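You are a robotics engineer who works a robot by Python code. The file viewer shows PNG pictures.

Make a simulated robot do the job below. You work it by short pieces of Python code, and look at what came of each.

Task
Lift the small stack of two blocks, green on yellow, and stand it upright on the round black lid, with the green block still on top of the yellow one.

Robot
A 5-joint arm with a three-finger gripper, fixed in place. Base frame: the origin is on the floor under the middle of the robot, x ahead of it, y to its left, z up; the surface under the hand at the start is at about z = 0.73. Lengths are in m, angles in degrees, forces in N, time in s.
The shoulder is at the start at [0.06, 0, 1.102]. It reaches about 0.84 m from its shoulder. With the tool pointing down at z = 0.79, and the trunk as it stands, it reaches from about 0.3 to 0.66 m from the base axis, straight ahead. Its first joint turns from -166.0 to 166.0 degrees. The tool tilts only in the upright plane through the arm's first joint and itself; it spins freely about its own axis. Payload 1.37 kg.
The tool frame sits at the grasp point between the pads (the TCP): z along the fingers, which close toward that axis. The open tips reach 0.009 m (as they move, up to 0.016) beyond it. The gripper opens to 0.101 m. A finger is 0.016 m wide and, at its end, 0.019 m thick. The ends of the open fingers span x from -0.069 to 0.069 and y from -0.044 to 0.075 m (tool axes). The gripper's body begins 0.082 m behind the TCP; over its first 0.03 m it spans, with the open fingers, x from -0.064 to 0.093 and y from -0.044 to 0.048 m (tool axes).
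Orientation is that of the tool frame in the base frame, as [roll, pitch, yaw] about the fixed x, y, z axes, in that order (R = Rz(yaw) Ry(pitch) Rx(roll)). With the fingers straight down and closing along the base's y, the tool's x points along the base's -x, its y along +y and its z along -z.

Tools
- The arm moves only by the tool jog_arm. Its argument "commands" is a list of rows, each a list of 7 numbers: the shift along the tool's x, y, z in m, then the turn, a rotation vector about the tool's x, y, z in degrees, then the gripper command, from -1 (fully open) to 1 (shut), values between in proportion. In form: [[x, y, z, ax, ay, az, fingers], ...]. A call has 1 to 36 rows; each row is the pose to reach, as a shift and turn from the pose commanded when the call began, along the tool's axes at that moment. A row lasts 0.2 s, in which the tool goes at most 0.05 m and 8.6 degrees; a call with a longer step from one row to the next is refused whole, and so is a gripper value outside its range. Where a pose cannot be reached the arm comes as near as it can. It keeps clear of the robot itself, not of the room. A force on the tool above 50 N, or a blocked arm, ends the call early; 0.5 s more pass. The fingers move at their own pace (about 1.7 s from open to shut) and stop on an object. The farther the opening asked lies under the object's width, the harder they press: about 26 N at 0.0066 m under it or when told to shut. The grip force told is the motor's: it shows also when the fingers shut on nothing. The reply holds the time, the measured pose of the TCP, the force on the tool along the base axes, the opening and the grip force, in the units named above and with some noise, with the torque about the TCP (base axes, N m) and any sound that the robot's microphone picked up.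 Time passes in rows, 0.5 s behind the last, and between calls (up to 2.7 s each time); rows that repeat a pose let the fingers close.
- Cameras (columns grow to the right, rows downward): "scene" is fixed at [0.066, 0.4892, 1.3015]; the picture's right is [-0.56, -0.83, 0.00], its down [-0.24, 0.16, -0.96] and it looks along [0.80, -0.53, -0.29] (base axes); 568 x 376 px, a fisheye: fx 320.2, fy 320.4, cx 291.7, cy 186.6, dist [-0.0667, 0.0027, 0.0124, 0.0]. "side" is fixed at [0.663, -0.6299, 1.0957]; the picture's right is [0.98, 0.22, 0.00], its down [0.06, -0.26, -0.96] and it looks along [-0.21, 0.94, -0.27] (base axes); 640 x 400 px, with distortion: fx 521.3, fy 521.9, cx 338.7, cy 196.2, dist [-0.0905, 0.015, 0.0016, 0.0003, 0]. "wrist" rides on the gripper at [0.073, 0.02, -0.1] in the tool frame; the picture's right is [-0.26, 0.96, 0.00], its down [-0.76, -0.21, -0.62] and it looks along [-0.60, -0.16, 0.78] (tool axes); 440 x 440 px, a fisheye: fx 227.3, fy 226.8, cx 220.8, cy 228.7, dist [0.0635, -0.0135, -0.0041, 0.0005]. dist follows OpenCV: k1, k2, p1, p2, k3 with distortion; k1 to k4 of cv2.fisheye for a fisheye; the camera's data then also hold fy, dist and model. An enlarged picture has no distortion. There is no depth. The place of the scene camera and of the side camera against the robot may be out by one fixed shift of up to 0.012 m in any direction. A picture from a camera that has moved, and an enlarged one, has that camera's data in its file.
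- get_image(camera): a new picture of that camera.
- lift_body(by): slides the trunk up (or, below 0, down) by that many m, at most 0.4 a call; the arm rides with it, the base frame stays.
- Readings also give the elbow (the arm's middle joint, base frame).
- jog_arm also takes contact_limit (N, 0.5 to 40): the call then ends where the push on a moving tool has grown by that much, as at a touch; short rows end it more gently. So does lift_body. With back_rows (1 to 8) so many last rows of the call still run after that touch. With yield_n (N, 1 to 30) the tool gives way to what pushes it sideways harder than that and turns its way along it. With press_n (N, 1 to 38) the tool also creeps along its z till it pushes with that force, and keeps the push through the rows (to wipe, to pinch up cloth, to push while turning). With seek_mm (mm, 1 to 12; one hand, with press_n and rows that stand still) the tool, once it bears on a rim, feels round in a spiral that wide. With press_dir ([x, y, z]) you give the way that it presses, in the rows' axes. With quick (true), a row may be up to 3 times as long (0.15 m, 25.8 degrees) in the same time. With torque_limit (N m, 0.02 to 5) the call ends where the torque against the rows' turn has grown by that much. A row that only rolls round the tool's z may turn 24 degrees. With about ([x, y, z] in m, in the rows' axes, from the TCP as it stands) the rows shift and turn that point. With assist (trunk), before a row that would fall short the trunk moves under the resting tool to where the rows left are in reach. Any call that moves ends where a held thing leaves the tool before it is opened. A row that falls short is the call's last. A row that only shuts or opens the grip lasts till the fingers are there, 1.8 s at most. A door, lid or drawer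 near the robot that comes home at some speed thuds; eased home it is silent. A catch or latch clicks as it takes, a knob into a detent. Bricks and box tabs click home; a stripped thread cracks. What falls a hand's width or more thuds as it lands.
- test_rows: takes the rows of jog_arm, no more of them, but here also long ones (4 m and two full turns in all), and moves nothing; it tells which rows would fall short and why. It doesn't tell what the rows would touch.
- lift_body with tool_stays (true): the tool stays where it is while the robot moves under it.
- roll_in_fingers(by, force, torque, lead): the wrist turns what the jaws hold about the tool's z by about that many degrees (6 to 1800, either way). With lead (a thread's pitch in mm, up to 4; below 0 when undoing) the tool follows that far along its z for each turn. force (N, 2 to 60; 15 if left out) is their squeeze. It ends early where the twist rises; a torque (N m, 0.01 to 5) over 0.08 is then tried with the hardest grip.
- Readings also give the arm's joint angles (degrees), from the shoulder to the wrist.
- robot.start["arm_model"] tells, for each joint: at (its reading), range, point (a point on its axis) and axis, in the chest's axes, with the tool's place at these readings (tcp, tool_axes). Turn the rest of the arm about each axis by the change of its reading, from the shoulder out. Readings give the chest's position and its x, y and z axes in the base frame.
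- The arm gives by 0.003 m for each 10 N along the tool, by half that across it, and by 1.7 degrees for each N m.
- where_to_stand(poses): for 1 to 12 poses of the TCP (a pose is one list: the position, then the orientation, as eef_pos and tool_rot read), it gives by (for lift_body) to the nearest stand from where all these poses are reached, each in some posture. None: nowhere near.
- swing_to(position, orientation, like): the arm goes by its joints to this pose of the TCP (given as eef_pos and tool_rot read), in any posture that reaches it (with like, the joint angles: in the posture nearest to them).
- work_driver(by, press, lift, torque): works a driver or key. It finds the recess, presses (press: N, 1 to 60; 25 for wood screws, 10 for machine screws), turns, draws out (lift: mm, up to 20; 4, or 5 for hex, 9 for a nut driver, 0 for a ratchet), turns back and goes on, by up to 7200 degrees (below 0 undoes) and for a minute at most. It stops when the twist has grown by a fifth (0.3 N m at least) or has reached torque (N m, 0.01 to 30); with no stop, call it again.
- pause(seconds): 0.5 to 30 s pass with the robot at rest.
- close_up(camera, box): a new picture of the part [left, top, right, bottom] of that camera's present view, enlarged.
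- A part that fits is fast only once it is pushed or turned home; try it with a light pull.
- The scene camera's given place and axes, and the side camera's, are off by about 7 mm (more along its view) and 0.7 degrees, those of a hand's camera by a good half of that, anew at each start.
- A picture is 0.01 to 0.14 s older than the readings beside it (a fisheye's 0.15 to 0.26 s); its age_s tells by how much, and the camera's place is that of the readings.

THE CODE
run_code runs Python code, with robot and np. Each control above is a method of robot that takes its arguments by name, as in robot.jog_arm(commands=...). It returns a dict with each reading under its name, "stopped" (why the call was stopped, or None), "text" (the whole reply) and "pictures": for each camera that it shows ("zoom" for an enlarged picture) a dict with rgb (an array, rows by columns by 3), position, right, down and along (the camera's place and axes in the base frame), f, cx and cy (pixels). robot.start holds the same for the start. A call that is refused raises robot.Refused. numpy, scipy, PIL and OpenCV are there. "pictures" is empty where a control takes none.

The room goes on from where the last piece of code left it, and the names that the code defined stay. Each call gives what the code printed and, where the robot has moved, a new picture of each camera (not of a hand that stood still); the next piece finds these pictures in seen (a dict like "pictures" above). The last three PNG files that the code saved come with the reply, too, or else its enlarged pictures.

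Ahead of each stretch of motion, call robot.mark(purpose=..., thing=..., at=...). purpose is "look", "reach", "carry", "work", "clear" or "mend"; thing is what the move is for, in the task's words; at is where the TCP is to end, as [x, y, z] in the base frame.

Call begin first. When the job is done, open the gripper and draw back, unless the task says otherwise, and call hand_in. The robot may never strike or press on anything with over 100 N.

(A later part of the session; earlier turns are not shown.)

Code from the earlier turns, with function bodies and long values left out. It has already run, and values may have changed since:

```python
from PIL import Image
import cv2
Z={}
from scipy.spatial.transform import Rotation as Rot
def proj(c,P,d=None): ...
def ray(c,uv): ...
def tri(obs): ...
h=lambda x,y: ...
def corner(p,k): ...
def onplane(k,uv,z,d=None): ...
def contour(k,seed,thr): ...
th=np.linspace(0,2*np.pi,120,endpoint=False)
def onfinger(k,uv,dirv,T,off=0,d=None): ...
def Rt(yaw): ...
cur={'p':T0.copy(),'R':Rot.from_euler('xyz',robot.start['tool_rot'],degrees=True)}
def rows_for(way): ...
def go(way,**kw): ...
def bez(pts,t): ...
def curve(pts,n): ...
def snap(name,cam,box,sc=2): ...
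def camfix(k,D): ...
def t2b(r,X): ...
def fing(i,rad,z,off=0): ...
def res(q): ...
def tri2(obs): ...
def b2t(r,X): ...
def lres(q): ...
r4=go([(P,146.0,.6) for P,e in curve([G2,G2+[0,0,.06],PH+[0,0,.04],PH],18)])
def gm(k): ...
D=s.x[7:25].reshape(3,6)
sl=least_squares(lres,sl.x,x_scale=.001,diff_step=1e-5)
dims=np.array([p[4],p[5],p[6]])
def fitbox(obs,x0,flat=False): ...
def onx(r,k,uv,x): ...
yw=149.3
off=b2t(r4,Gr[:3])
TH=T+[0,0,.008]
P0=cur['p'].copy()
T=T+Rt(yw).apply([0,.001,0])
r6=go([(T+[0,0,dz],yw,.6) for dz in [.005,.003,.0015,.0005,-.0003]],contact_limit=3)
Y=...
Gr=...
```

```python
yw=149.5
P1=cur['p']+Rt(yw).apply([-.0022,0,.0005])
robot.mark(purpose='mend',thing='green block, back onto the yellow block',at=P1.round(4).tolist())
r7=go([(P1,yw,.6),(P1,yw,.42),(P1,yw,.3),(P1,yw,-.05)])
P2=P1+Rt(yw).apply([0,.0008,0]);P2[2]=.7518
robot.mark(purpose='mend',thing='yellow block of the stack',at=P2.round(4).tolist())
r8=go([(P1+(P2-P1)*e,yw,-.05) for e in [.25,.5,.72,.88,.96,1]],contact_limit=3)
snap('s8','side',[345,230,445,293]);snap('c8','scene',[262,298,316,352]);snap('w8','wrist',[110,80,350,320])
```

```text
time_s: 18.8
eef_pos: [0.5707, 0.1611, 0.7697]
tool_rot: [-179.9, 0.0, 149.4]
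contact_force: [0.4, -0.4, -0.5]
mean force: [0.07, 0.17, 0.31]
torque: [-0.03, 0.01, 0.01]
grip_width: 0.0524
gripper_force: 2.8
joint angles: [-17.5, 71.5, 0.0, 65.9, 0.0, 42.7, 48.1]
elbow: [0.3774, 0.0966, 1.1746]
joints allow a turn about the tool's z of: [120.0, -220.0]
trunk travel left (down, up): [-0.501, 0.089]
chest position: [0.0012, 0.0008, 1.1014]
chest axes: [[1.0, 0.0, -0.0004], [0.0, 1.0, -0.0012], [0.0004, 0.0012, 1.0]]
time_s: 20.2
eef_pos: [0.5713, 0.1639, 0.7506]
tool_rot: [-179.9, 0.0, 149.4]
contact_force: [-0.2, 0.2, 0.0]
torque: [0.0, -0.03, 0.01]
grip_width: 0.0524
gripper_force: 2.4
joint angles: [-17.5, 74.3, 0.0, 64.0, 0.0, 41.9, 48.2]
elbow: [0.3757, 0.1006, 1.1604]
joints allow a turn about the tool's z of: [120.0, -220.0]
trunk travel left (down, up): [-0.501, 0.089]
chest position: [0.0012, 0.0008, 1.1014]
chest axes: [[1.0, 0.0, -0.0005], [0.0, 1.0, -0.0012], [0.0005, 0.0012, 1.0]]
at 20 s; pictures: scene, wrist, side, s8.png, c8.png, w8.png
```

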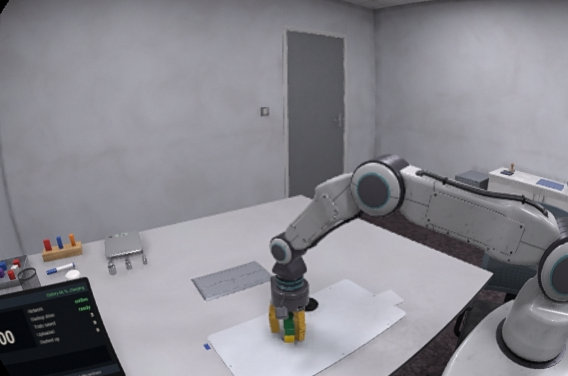

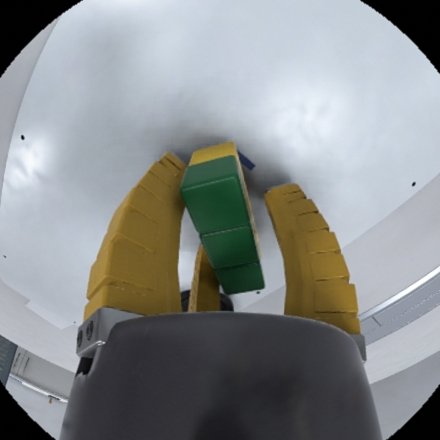

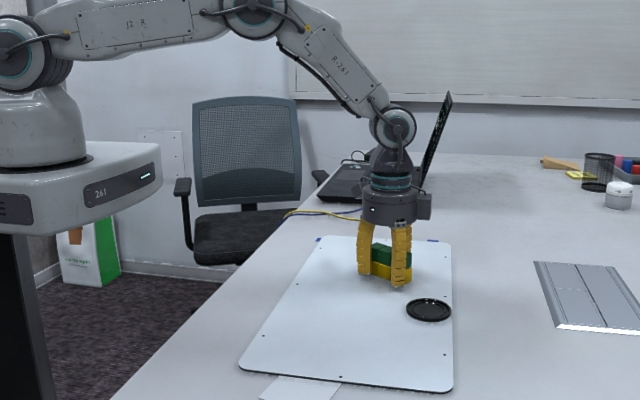

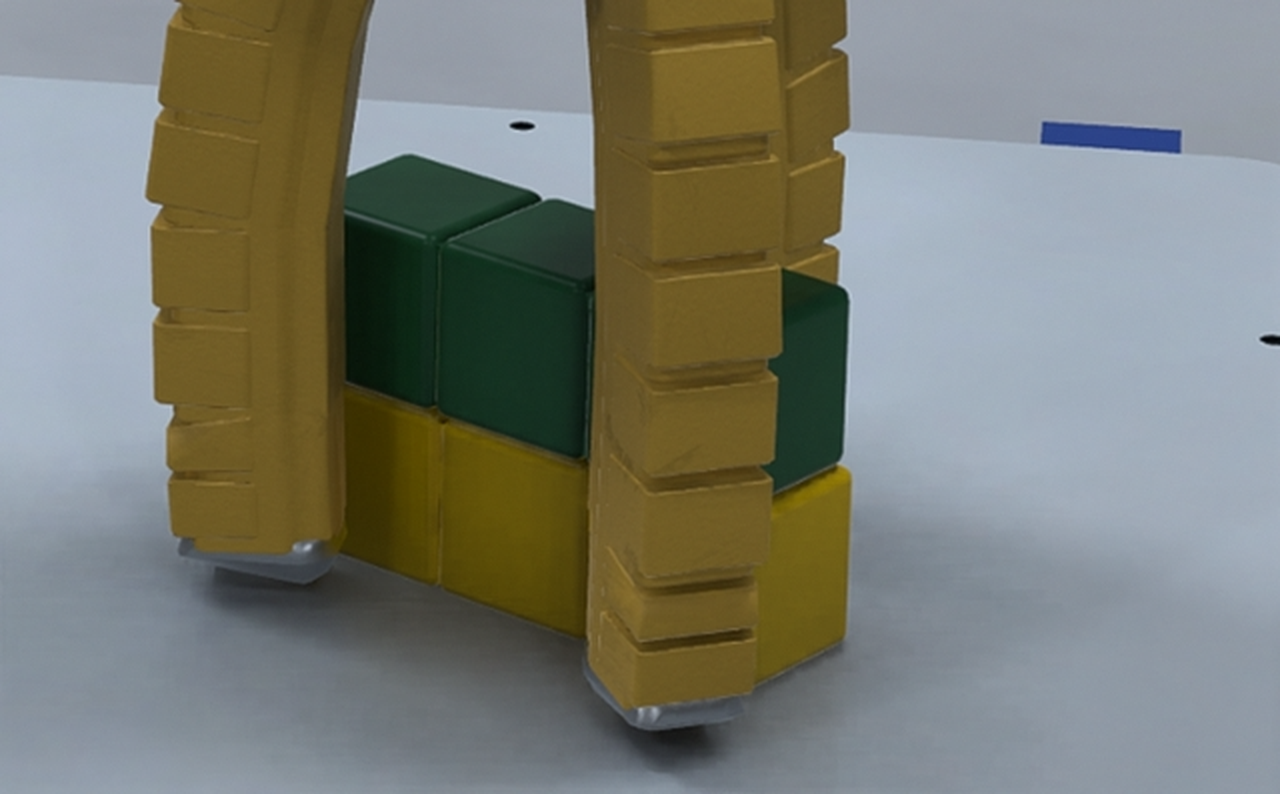

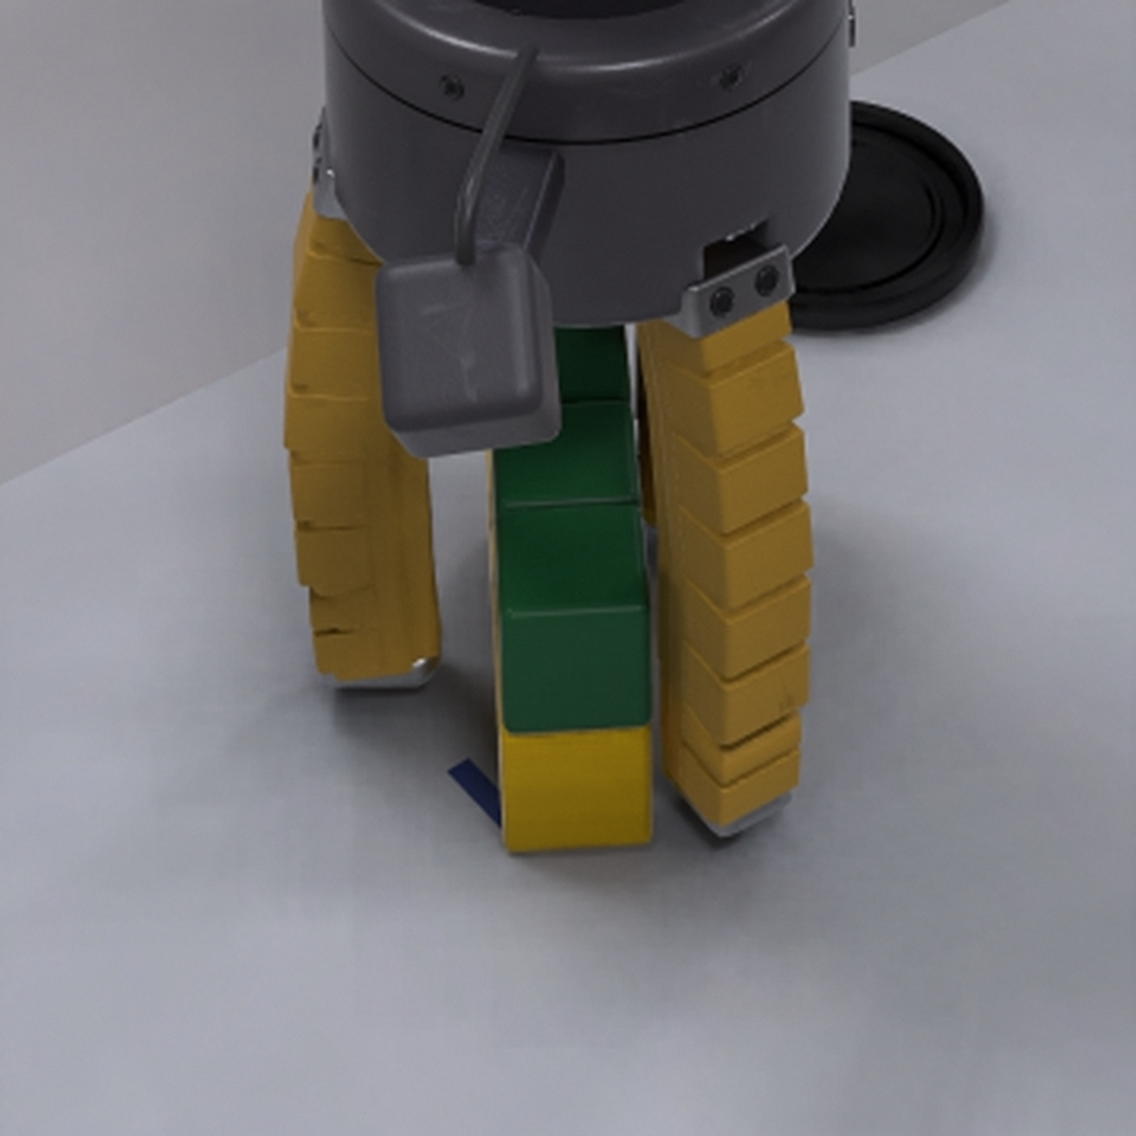

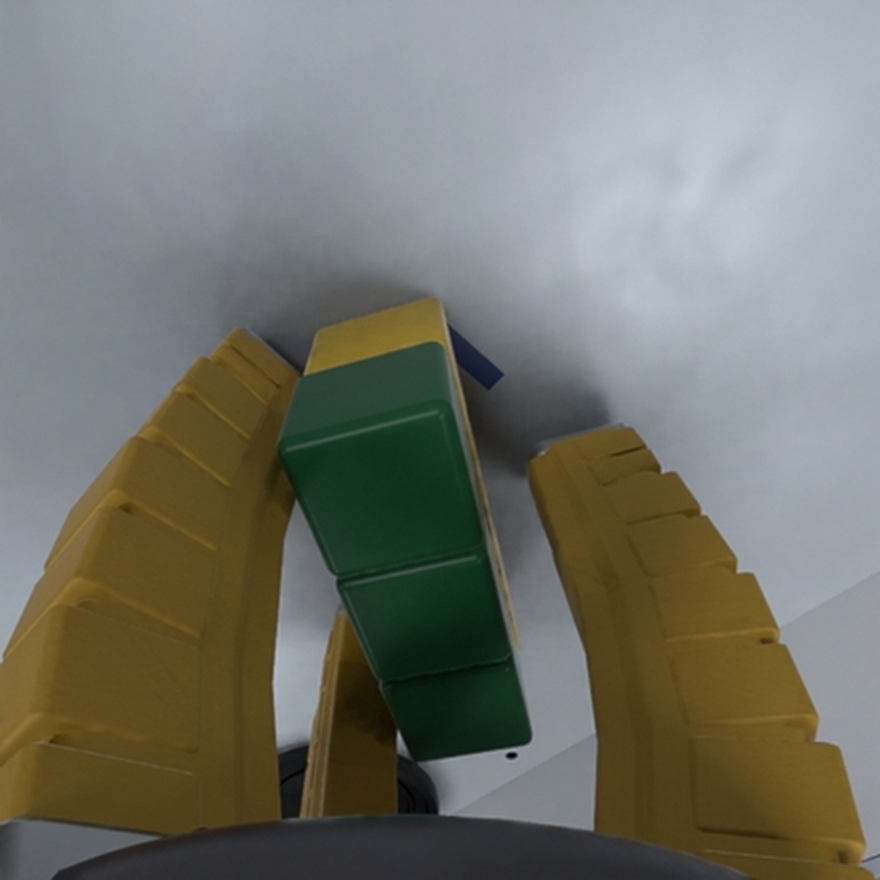

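```python
P3=P2+Rt(yw).apply([0,-.0011,0])
gq=.376
r9=go([(P3,yw,g) for g in [.08,.2,.29,gq]])
snap('s9','side',[345,230,445,293]);snap('c9','scene',[262,298,316,352]);snap('w9','wrist',[110,80,350,320])
```

```text
time_s: 22.3
eef_pos: [0.57, 0.1617, 0.7521]
tool_rot: [-179.9, 0.0, 149.4]
contact_force: [1.7, -0.7, 1.4]
mean force: [0.2, -0.09, 1.04]
torque: [0.05, 0.0, 0.0]
grip_width: 0.0324
gripper_force: 12.8
joint angles: [-17.5, 74.1, 0.0, 64.2, 0.0, 41.8, 48.1]
elbow: [0.3794, 0.0985, 1.1593]
joints allow a turn about the tool's z of: [120.0, -220.0]
trunk travel left (down, up): [-0.501, 0.089]
chest position: [0.0011, 0.0008, 1.1014]
chest axes: [[1.0, 0.0, -0.0004], [0.0, 1.0, -0.0012], [0.0004, 0.0012, 1.0]]
at 22 s; pictures: scene, wrist, side, s9.png, c9.png, w9.png
```

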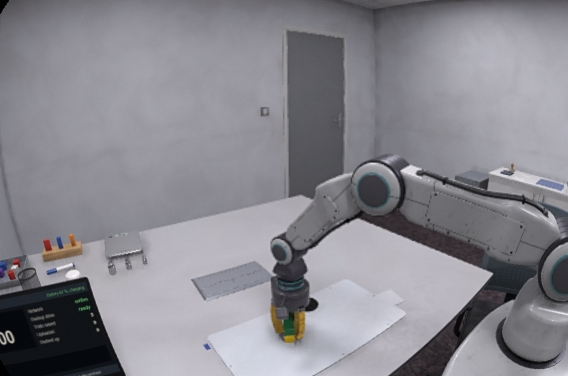

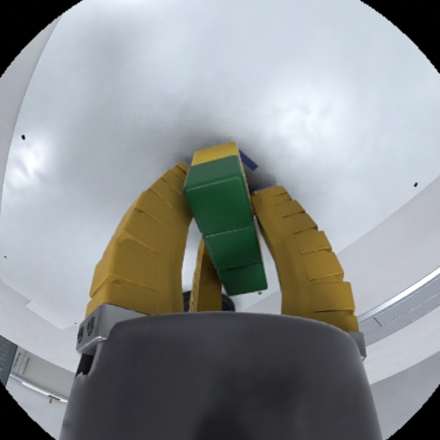

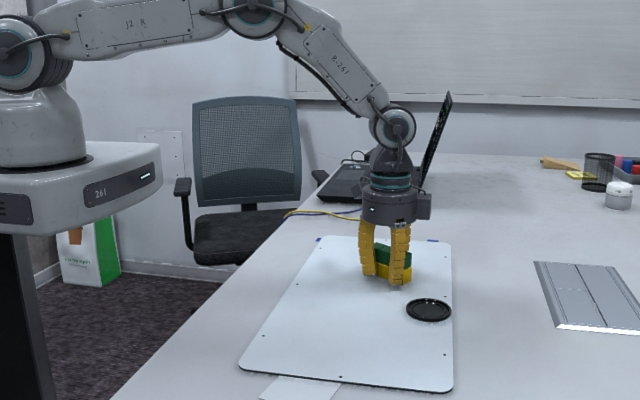

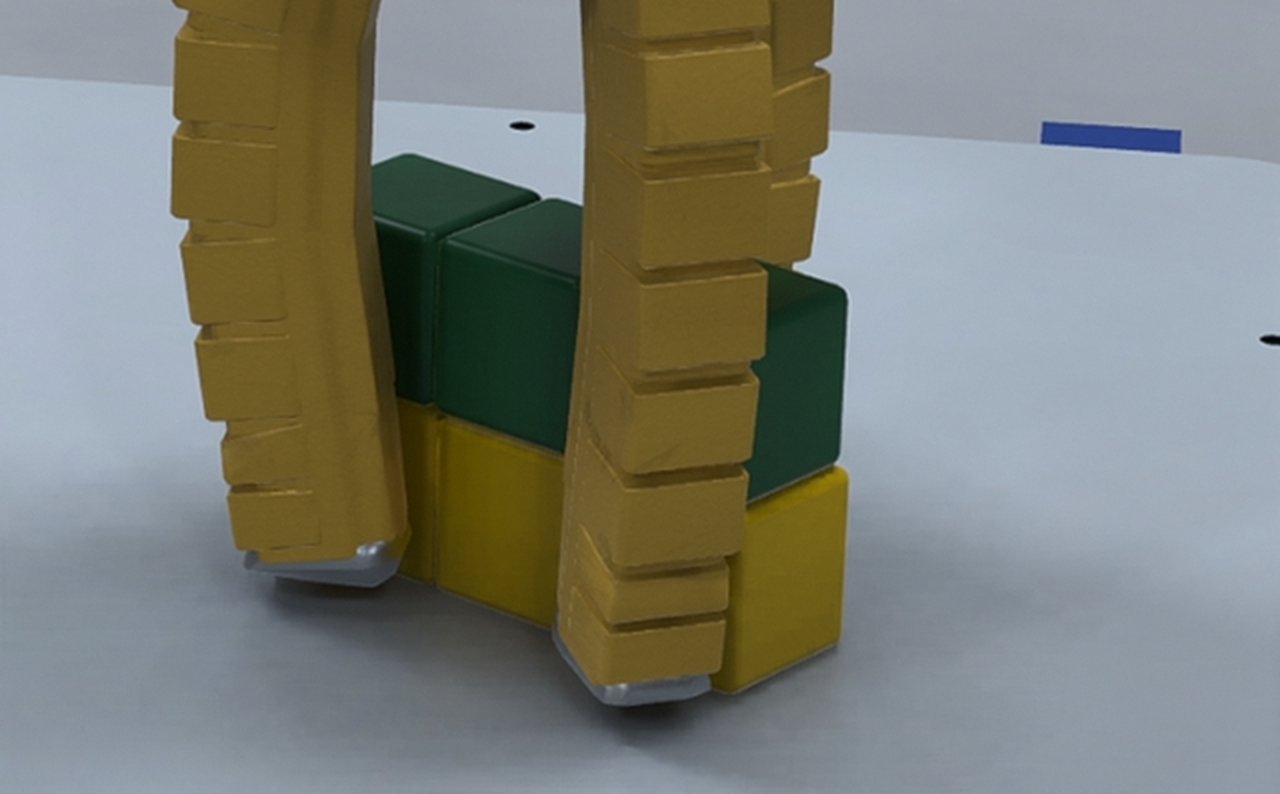

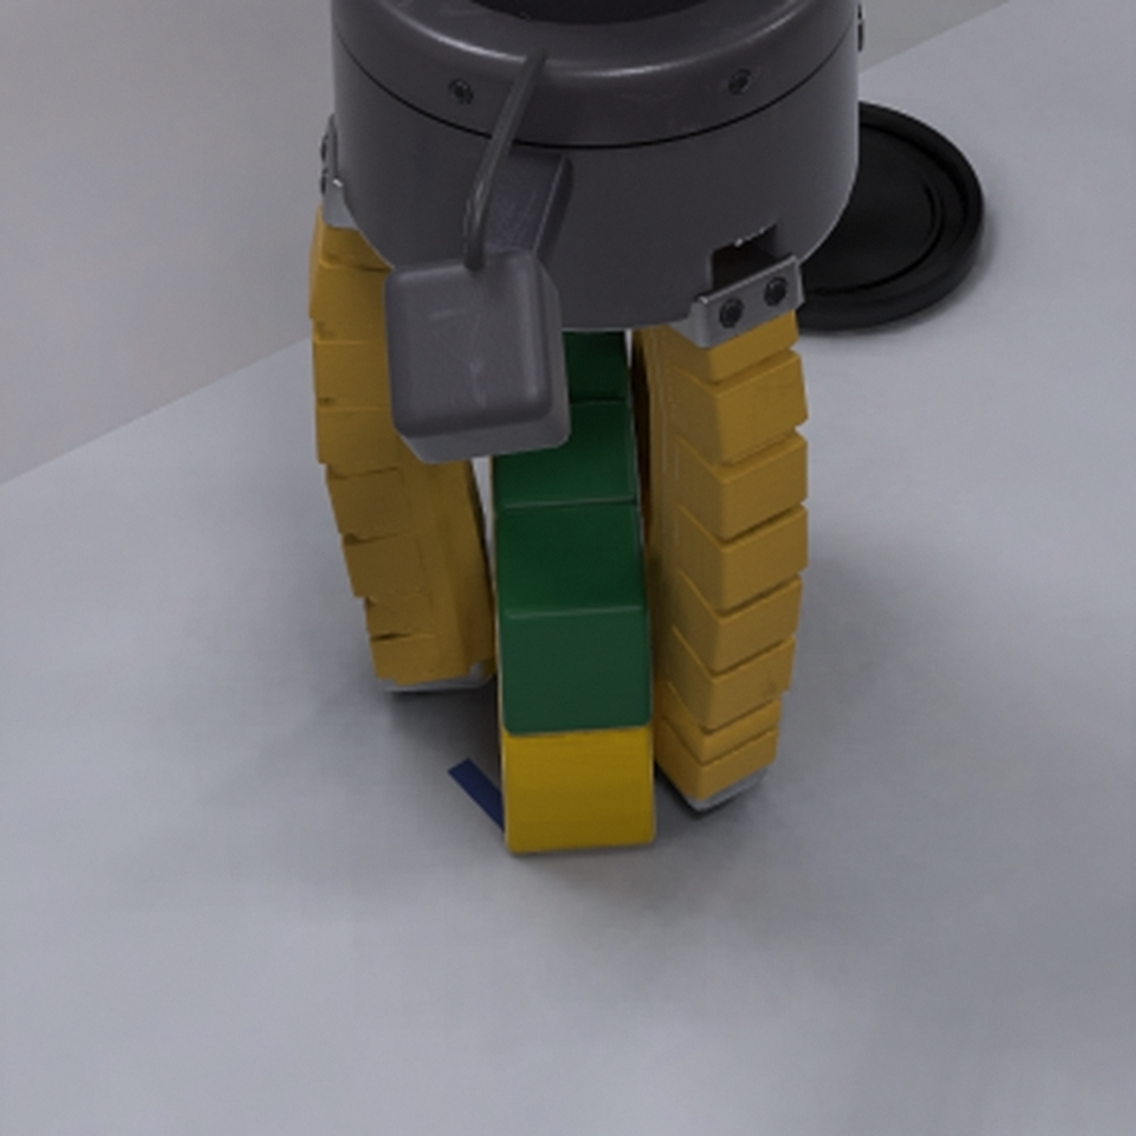

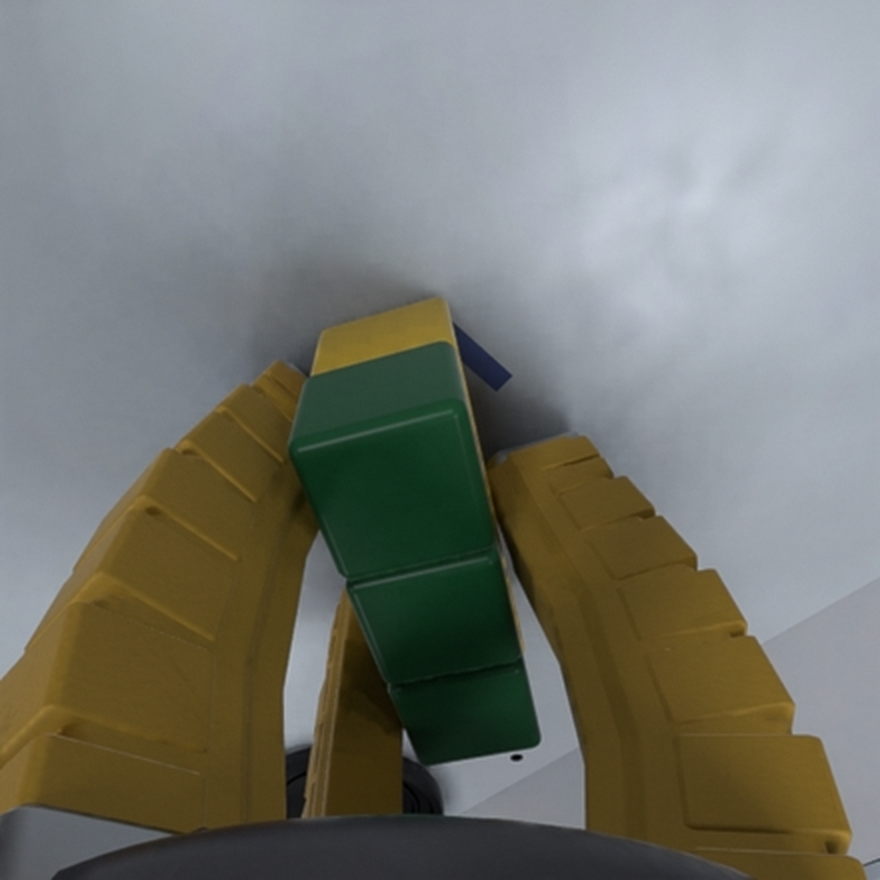

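```python
delta=np.r_[sl.x[:2]-Y[:2],sl.x[3]]
PL=P3+delta;print(PL)
robot.mark(purpose='carry',thing='stack of two blocks, to the round black lid',at=PL.round(4).tolist())
r10=go([(P3+[0,0,dz],yw,gq) for dz in [.002,.006,.011,.015]])
snap('s10','side',[345,230,445,293]);snap('c10','scene',[262,298,316,352]);snap('w10','wrist',[110,80,350,320])
print(gm('w9'),gm('w10'))
```

```text
[0.64177898 0.05257136 0.75830621]
time_s: 23.6
eef_pos: [0.5714, 0.1599, 0.7651]
tool_rot: [-179.7, -0.1, 149.4]
contact_force: [-0.6, 0.3, -0.1]
torque: [-0.01, 0.05, -0.01]
grip_width: 0.0319
gripper_force: 11.8
joint angles: [-17.4, 72.2, 0.0, 65.3, 0.0, 42.8, 48.0]
elbow: [0.3738, 0.099, 1.1705]
joints allow a turn about the tool's z of: [120.0, -220.0]
trunk travel left (down, up): [-0.501, 0.089]
chest position: [0.0012, 0.0008, 1.1014]
chest axes: [[1.0, 0.0, -0.0005], [0.0, 1.0, -0.0012], [0.0005, 0.0012, 1.0]]
(np.int64(15534), np.float64(208.22), np.float64(272.67)) (np.int64(15674), np.float64(209.5), np.float64(272.54))
at 24 s; pictures: scene, wrist, side, s10.png, c10.png, w10.png
```

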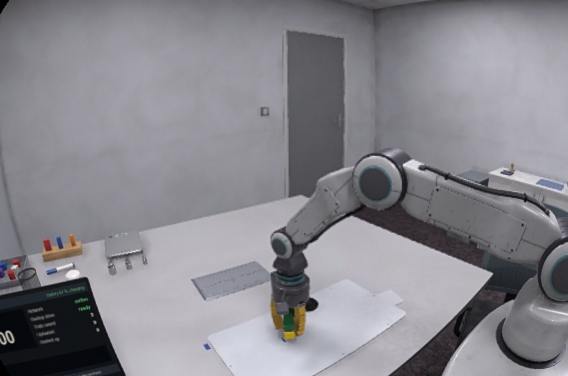

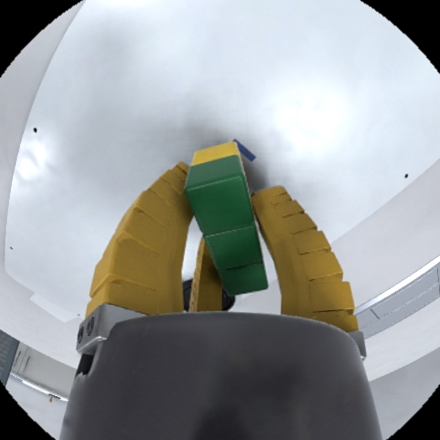

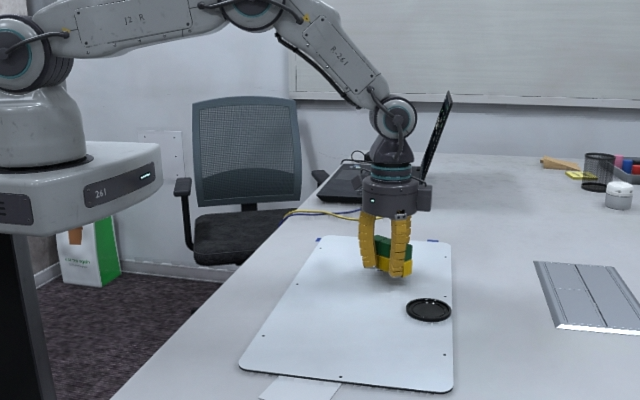

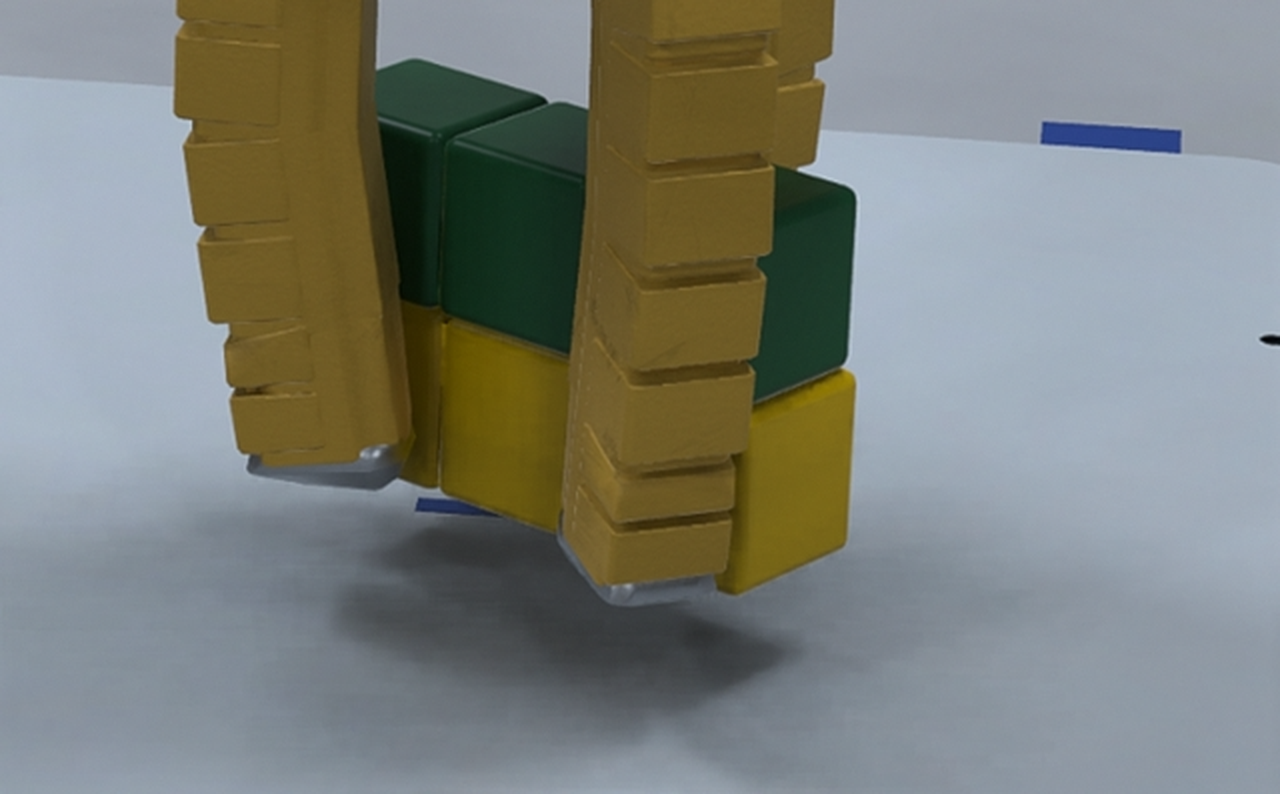

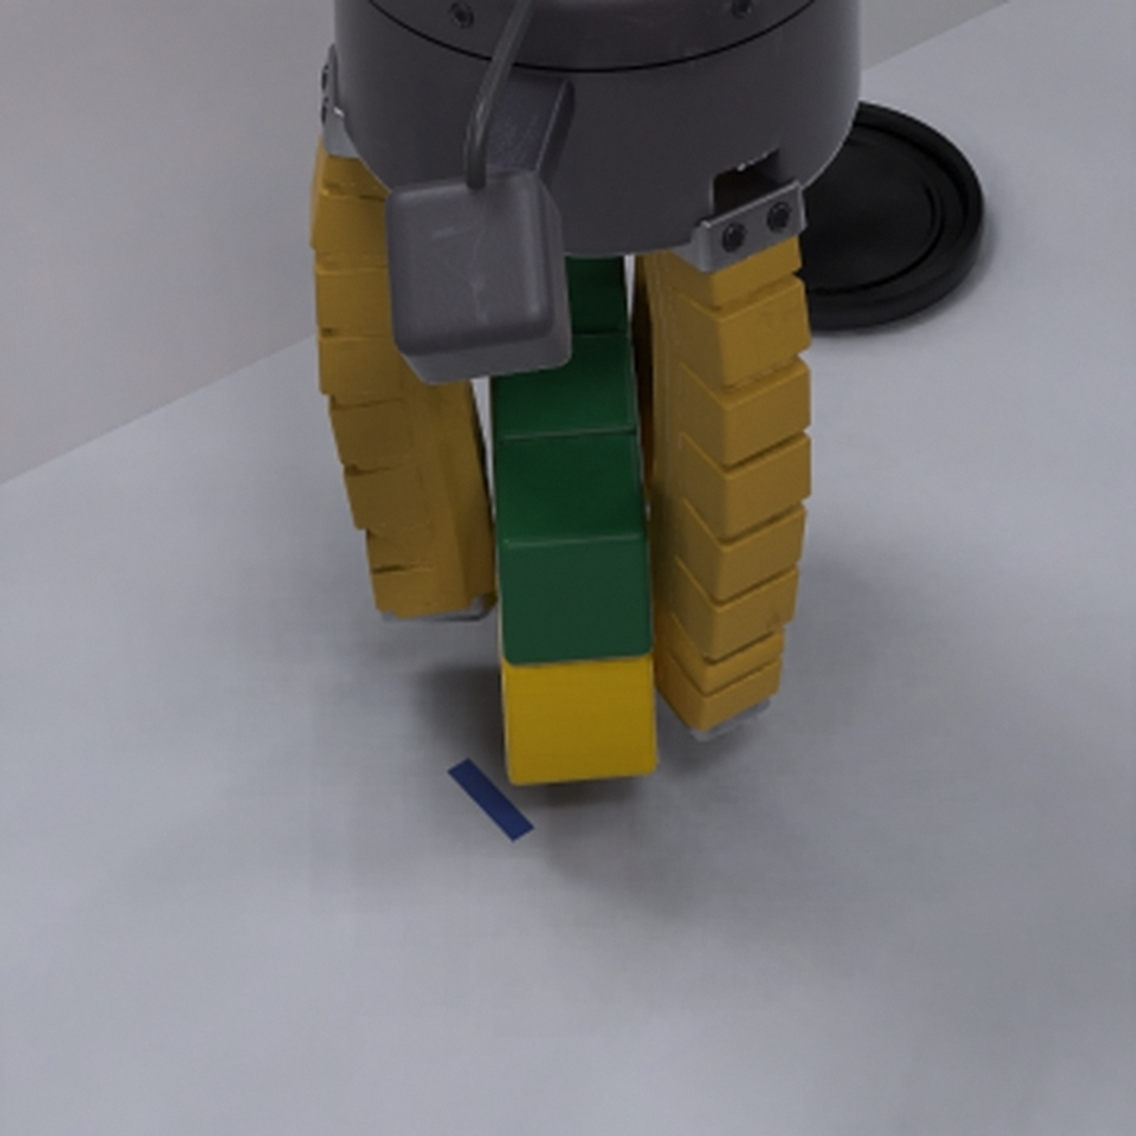

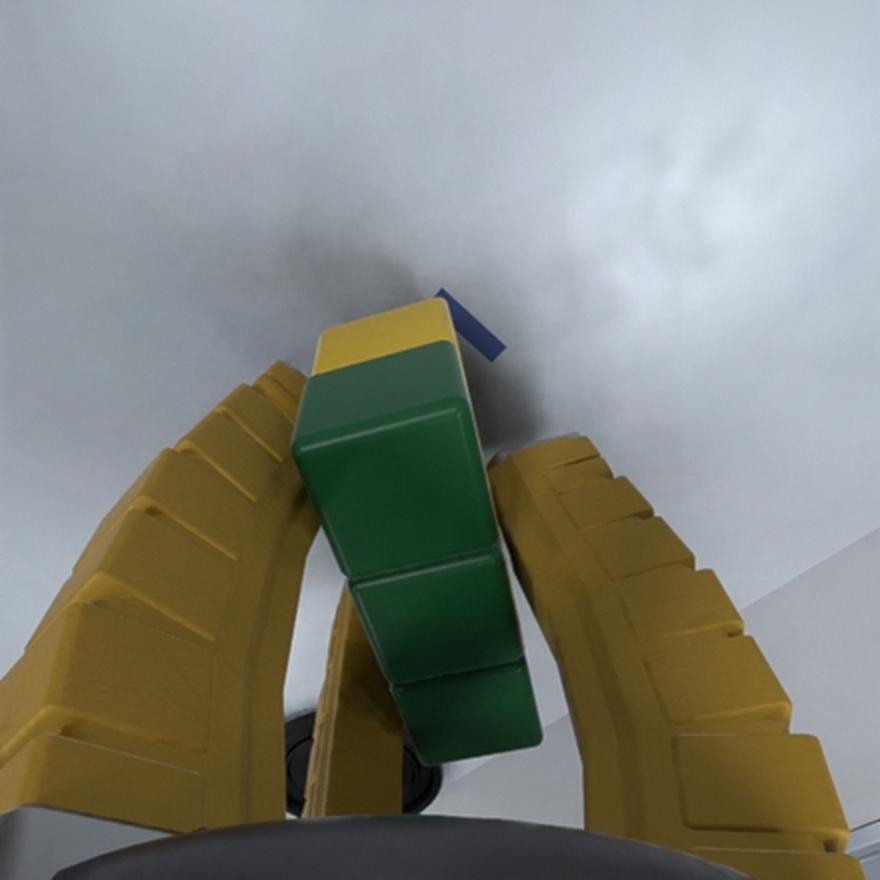

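```python
P0=cur['p'].copy();PH=PL+[0,0,.007]
r11=go([(P,yw,gq) for P,e in curve([P0,(P0+PH)/2+[0,0,.008],PH],13)])
snap('s11','side',[378,263,478,326]);snap('c11','scene',[282,275,332,325]);snap('w11','wrist',[110,80,350,320])
print(gm('w10'),gm('w11'))
```

```text
time_s: 26.4
eef_pos: [0.6422, 0.0503, 0.7643]
tool_rot: [-179.8, -0.1, 149.4]
contact_force: [-0.5, -0.7, -1.4]
torque: [0.0, -0.01, -0.03]
grip_width: 0.0319
gripper_force: 12.2
joint angles: [-4.9, 84.0, 0.0, 36.3, 0.0, 59.9, 35.6]
elbow: [0.3945, 0.0276, 1.0999]
joints allow a turn about the tool's z of: [130.0, -200.0]
trunk travel left (down, up): [-0.501, 0.089]
chest position: [0.0014, 0.0004, 1.1014]
chest axes: [[1.0, 0.0, -0.0007], [0.0, 1.0, -0.0008], [0.0007, 0.0008, 1.0]]
(np.int64(15674), np.float64(209.5), np.float64(272.54)) (np.int64(15694), np.float64(209.64), np.float64(272.63))
at 26 s; pictures: scene, wrist, side, s11.png, c11.png, w11.png
```

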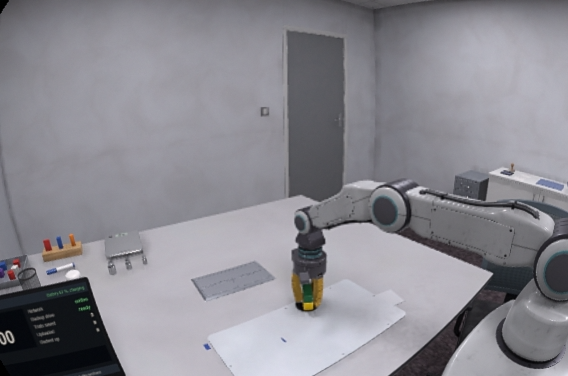

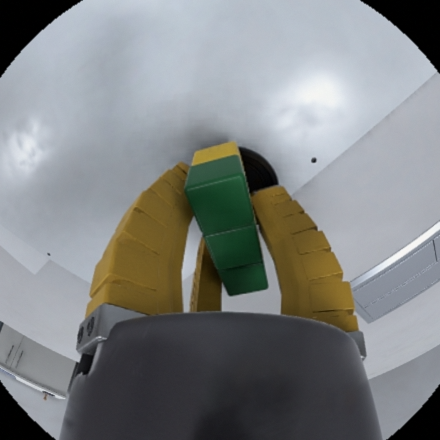

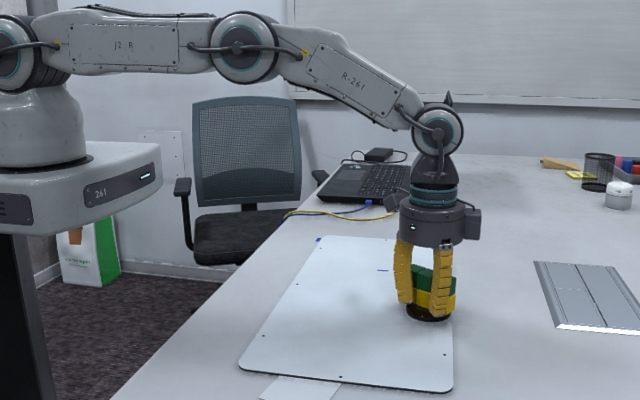

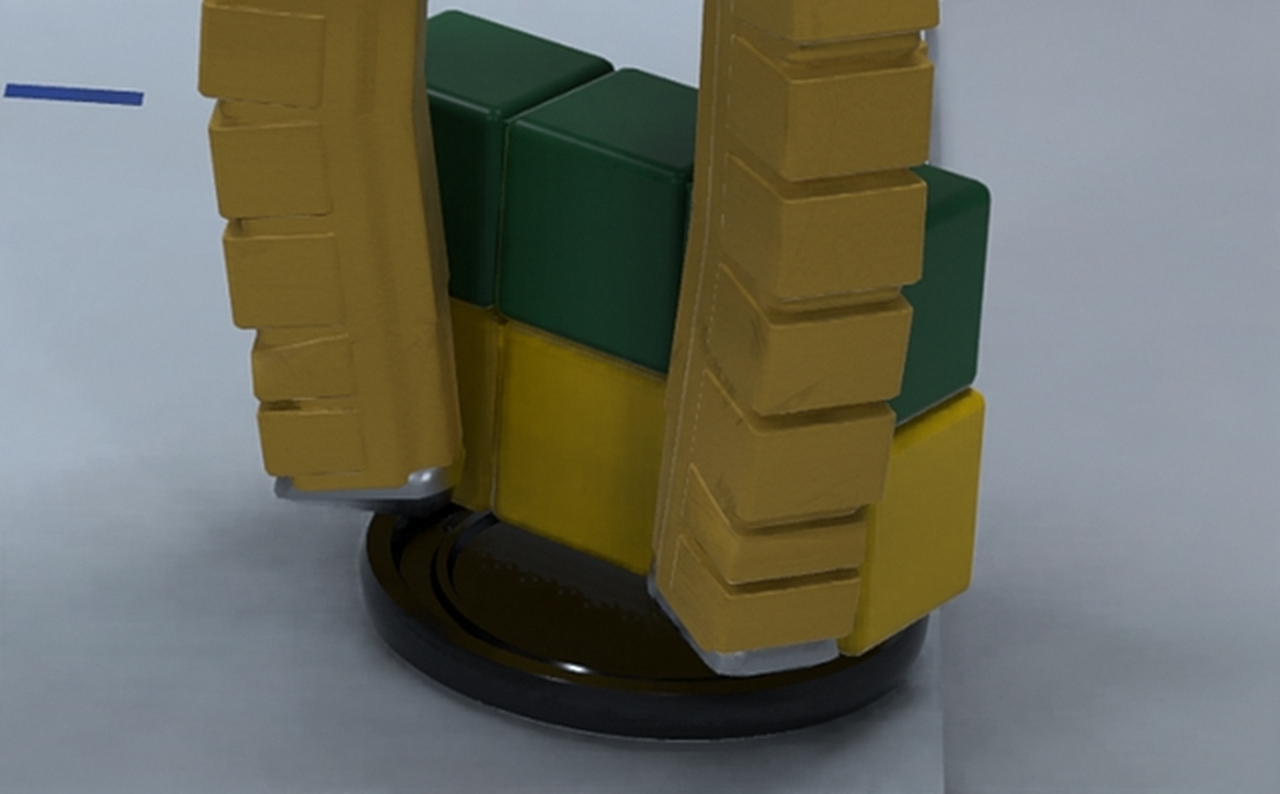

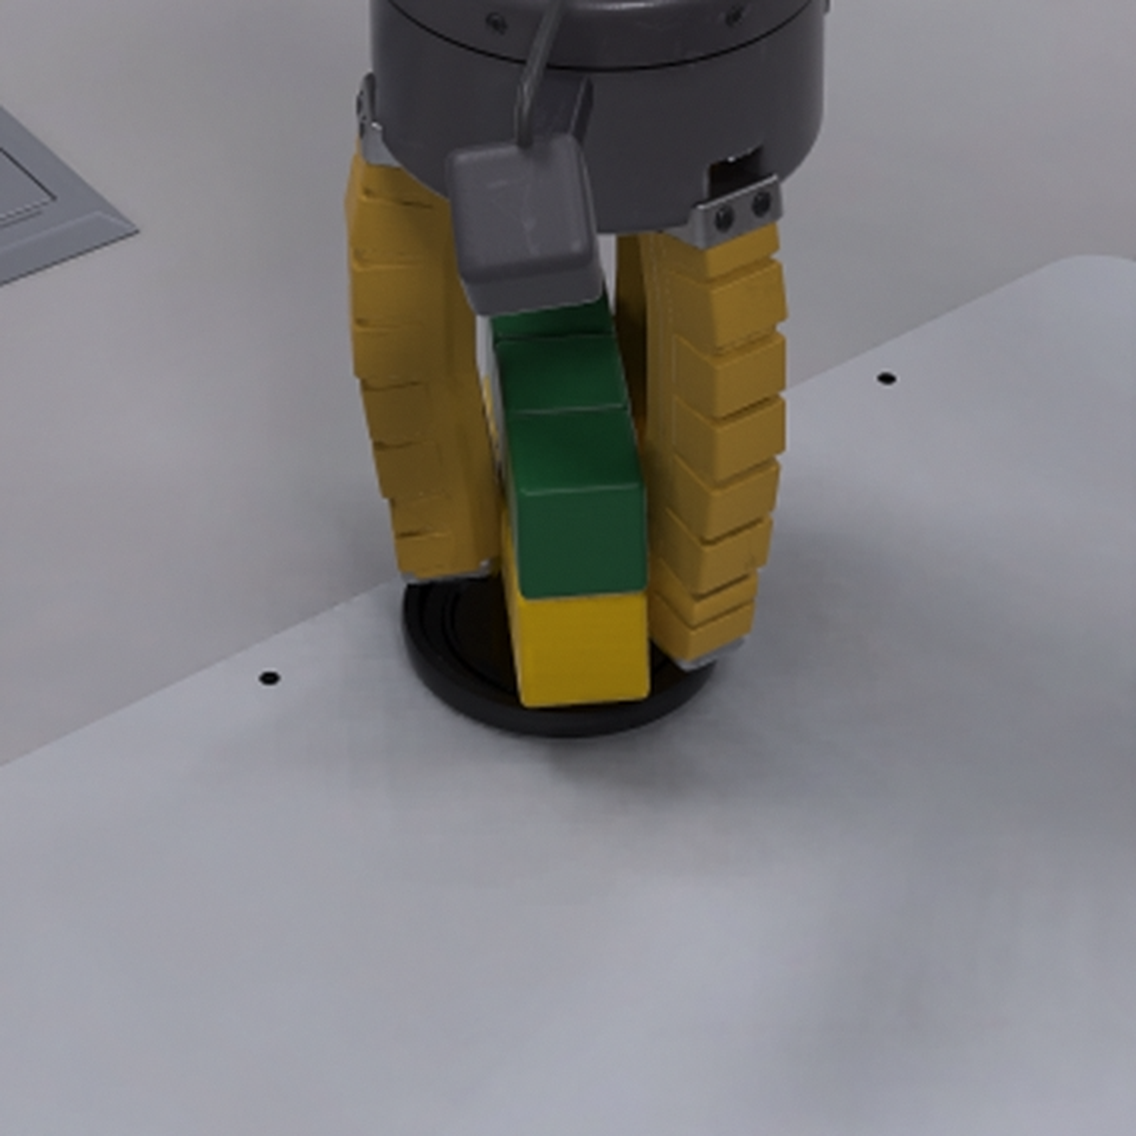

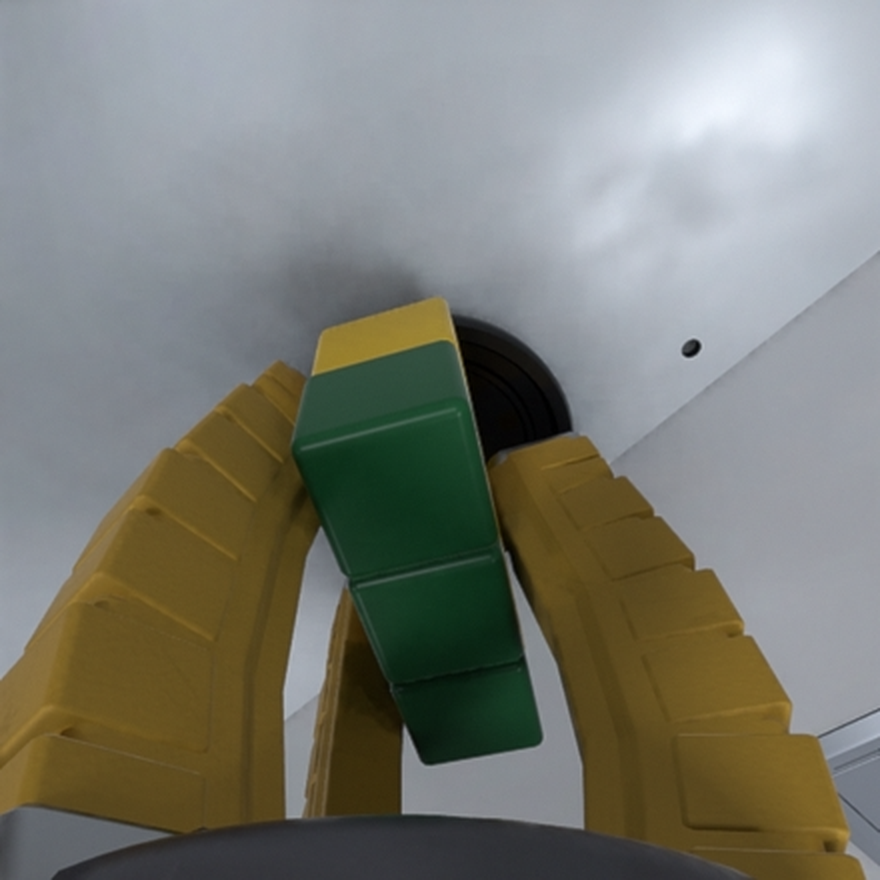

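```python
Y2=fitbox({'s11':{(-1/3,-1,0):(492,516),(1,-1,0):(852,661),(1,1,0):(969,593),(1,1,1):(986,394),(-1/3,-1,1):(500,312)},
 'c11':{(-1,1,0):(522,709),(-1,-1,0):(650,700),(-1,1,1):(520,599),(-1,-1,1):(647,592)}},[.64,.06,.74,0,0,-30])
e=np.r_[sl.x[:2],sl.x[3]+sl.x[4]]-Y2[:3];print('to go',e.round(4),Rt(yw).inv().apply(e).round(4))
for k in ['s11','c11']:
    im=cv2.resize(Z[k]['rgb'],None,fx=2,fy=2,interpolation=cv2.INTER_CUBIC);c=camfix(k,D)
    for t in th:
        for rr in (sl.x[2],.029):
            u=proj(c,[sl.x[0]+rr*np.cos(t),sl.x[1]+rr*np.sin(t),sl.x[3]+sl.x[4]])*2+.5;cv2.circle(im,tuple(int(round(a)) for a in u),1,(255,0,0),-1)
    R=Rot.from_euler('xyz',Y2[3:],degrees=True)
    q=np.array([proj(c,Y2[:3]+R.apply(np.array([a/2,b/2,0])*dims))*2+.5 for a,b in [(-1,-1),(-1,1),(1,1),(1,-1)]]).round().astype(np.int32)
    cv2.polylines(im,[q],True,(0,255,255),1);Image.fromarray(im).save(k+'o.png')
```

```text
[  0.6436   0.0566   0.7389  -1.9815   0.2908 -31.3327] rms 0.96
to go [ 0.0009  0.0012 -0.0062] [-0.0002  0.0015  0.0062]
at 26 s; pictures: s11o.png, c11o.png
```

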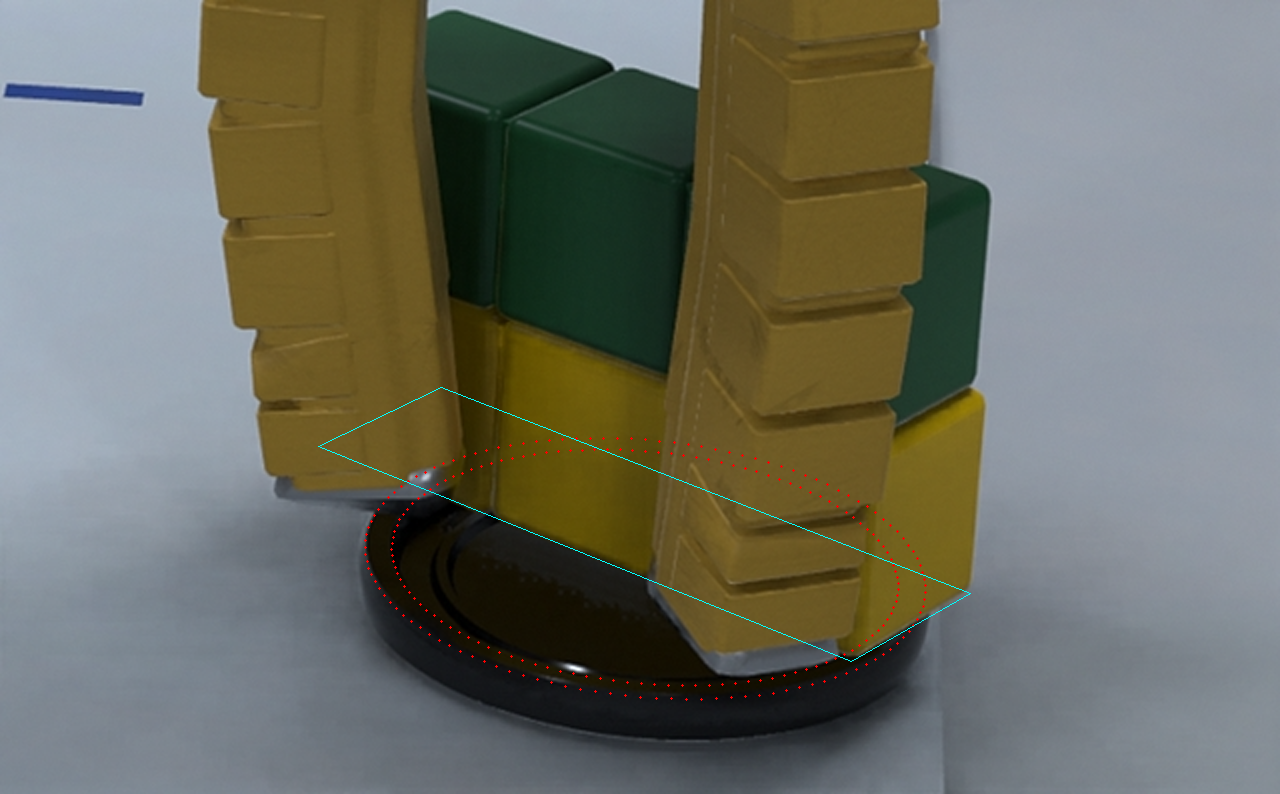

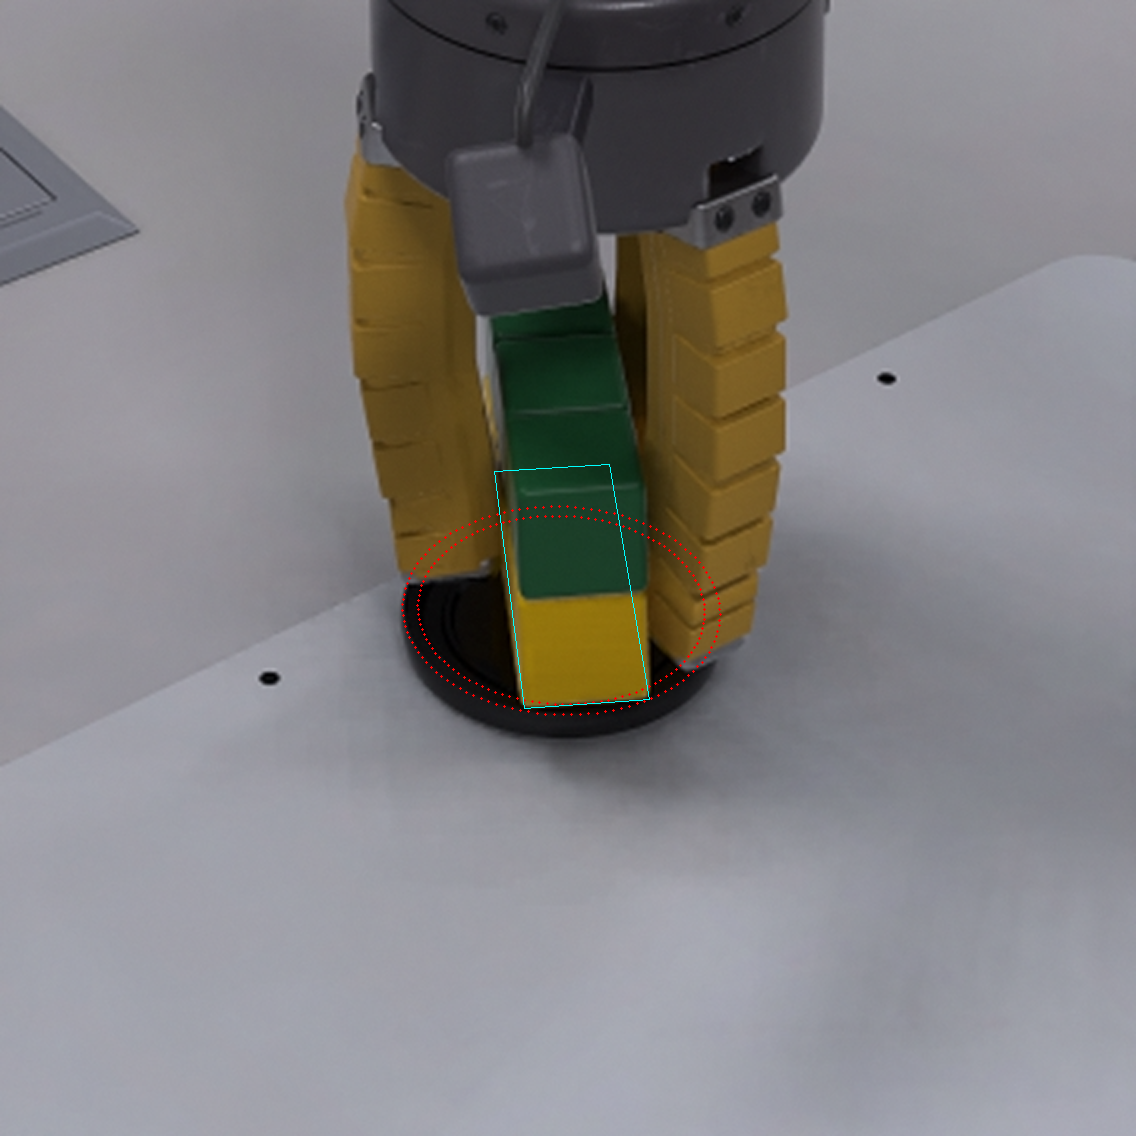

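```python
PS=cur['p']+e*[.9,.9,1]
r12=go([(PS+[0,0,dz],yw,gq) for dz in [.004,.0023,.001,.0003,-.0001]],contact_limit=5)
snap('s12','side',[378,263,478,326]);snap('c12','scene',[282,275,332,325]);snap('w12','wrist',[110,80,350,320])
print(gm('w11'),gm('w12'))
```

```text
time_s: 27.6
eef_pos: [0.6433, 0.0519, 0.7577]
tool_rot: [-179.8, 0.0, 149.4]
contact_force: [0.3, -0.2, 1.8]
torque: [0.0, -0.03, 0.04]
grip_width: 0.0321
gripper_force: 12.3
joint angles: [-5.0, 85.7, 0.0, 33.6, 0.0, 60.8, 35.6]
elbow: [0.3968, 0.0297, 1.0921]
joints allow a turn about the tool's z of: [130.0, -200.0]
trunk travel left (down, up): [-0.501, 0.089]
chest position: [0.0013, 0.0004, 1.1014]
chest axes: [[1.0, 0.0, -0.0005], [0.0, 1.0, -0.0008], [0.0005, 0.0008, 1.0]]
(np.int64(15694), np.float64(209.64), np.float64(272.63)) (np.int64(15677), np.float64(209.63), np.float64(272.57))
at 28 s; pictures: scene, wrist, side, s12.png, c12.png, w12.png
```

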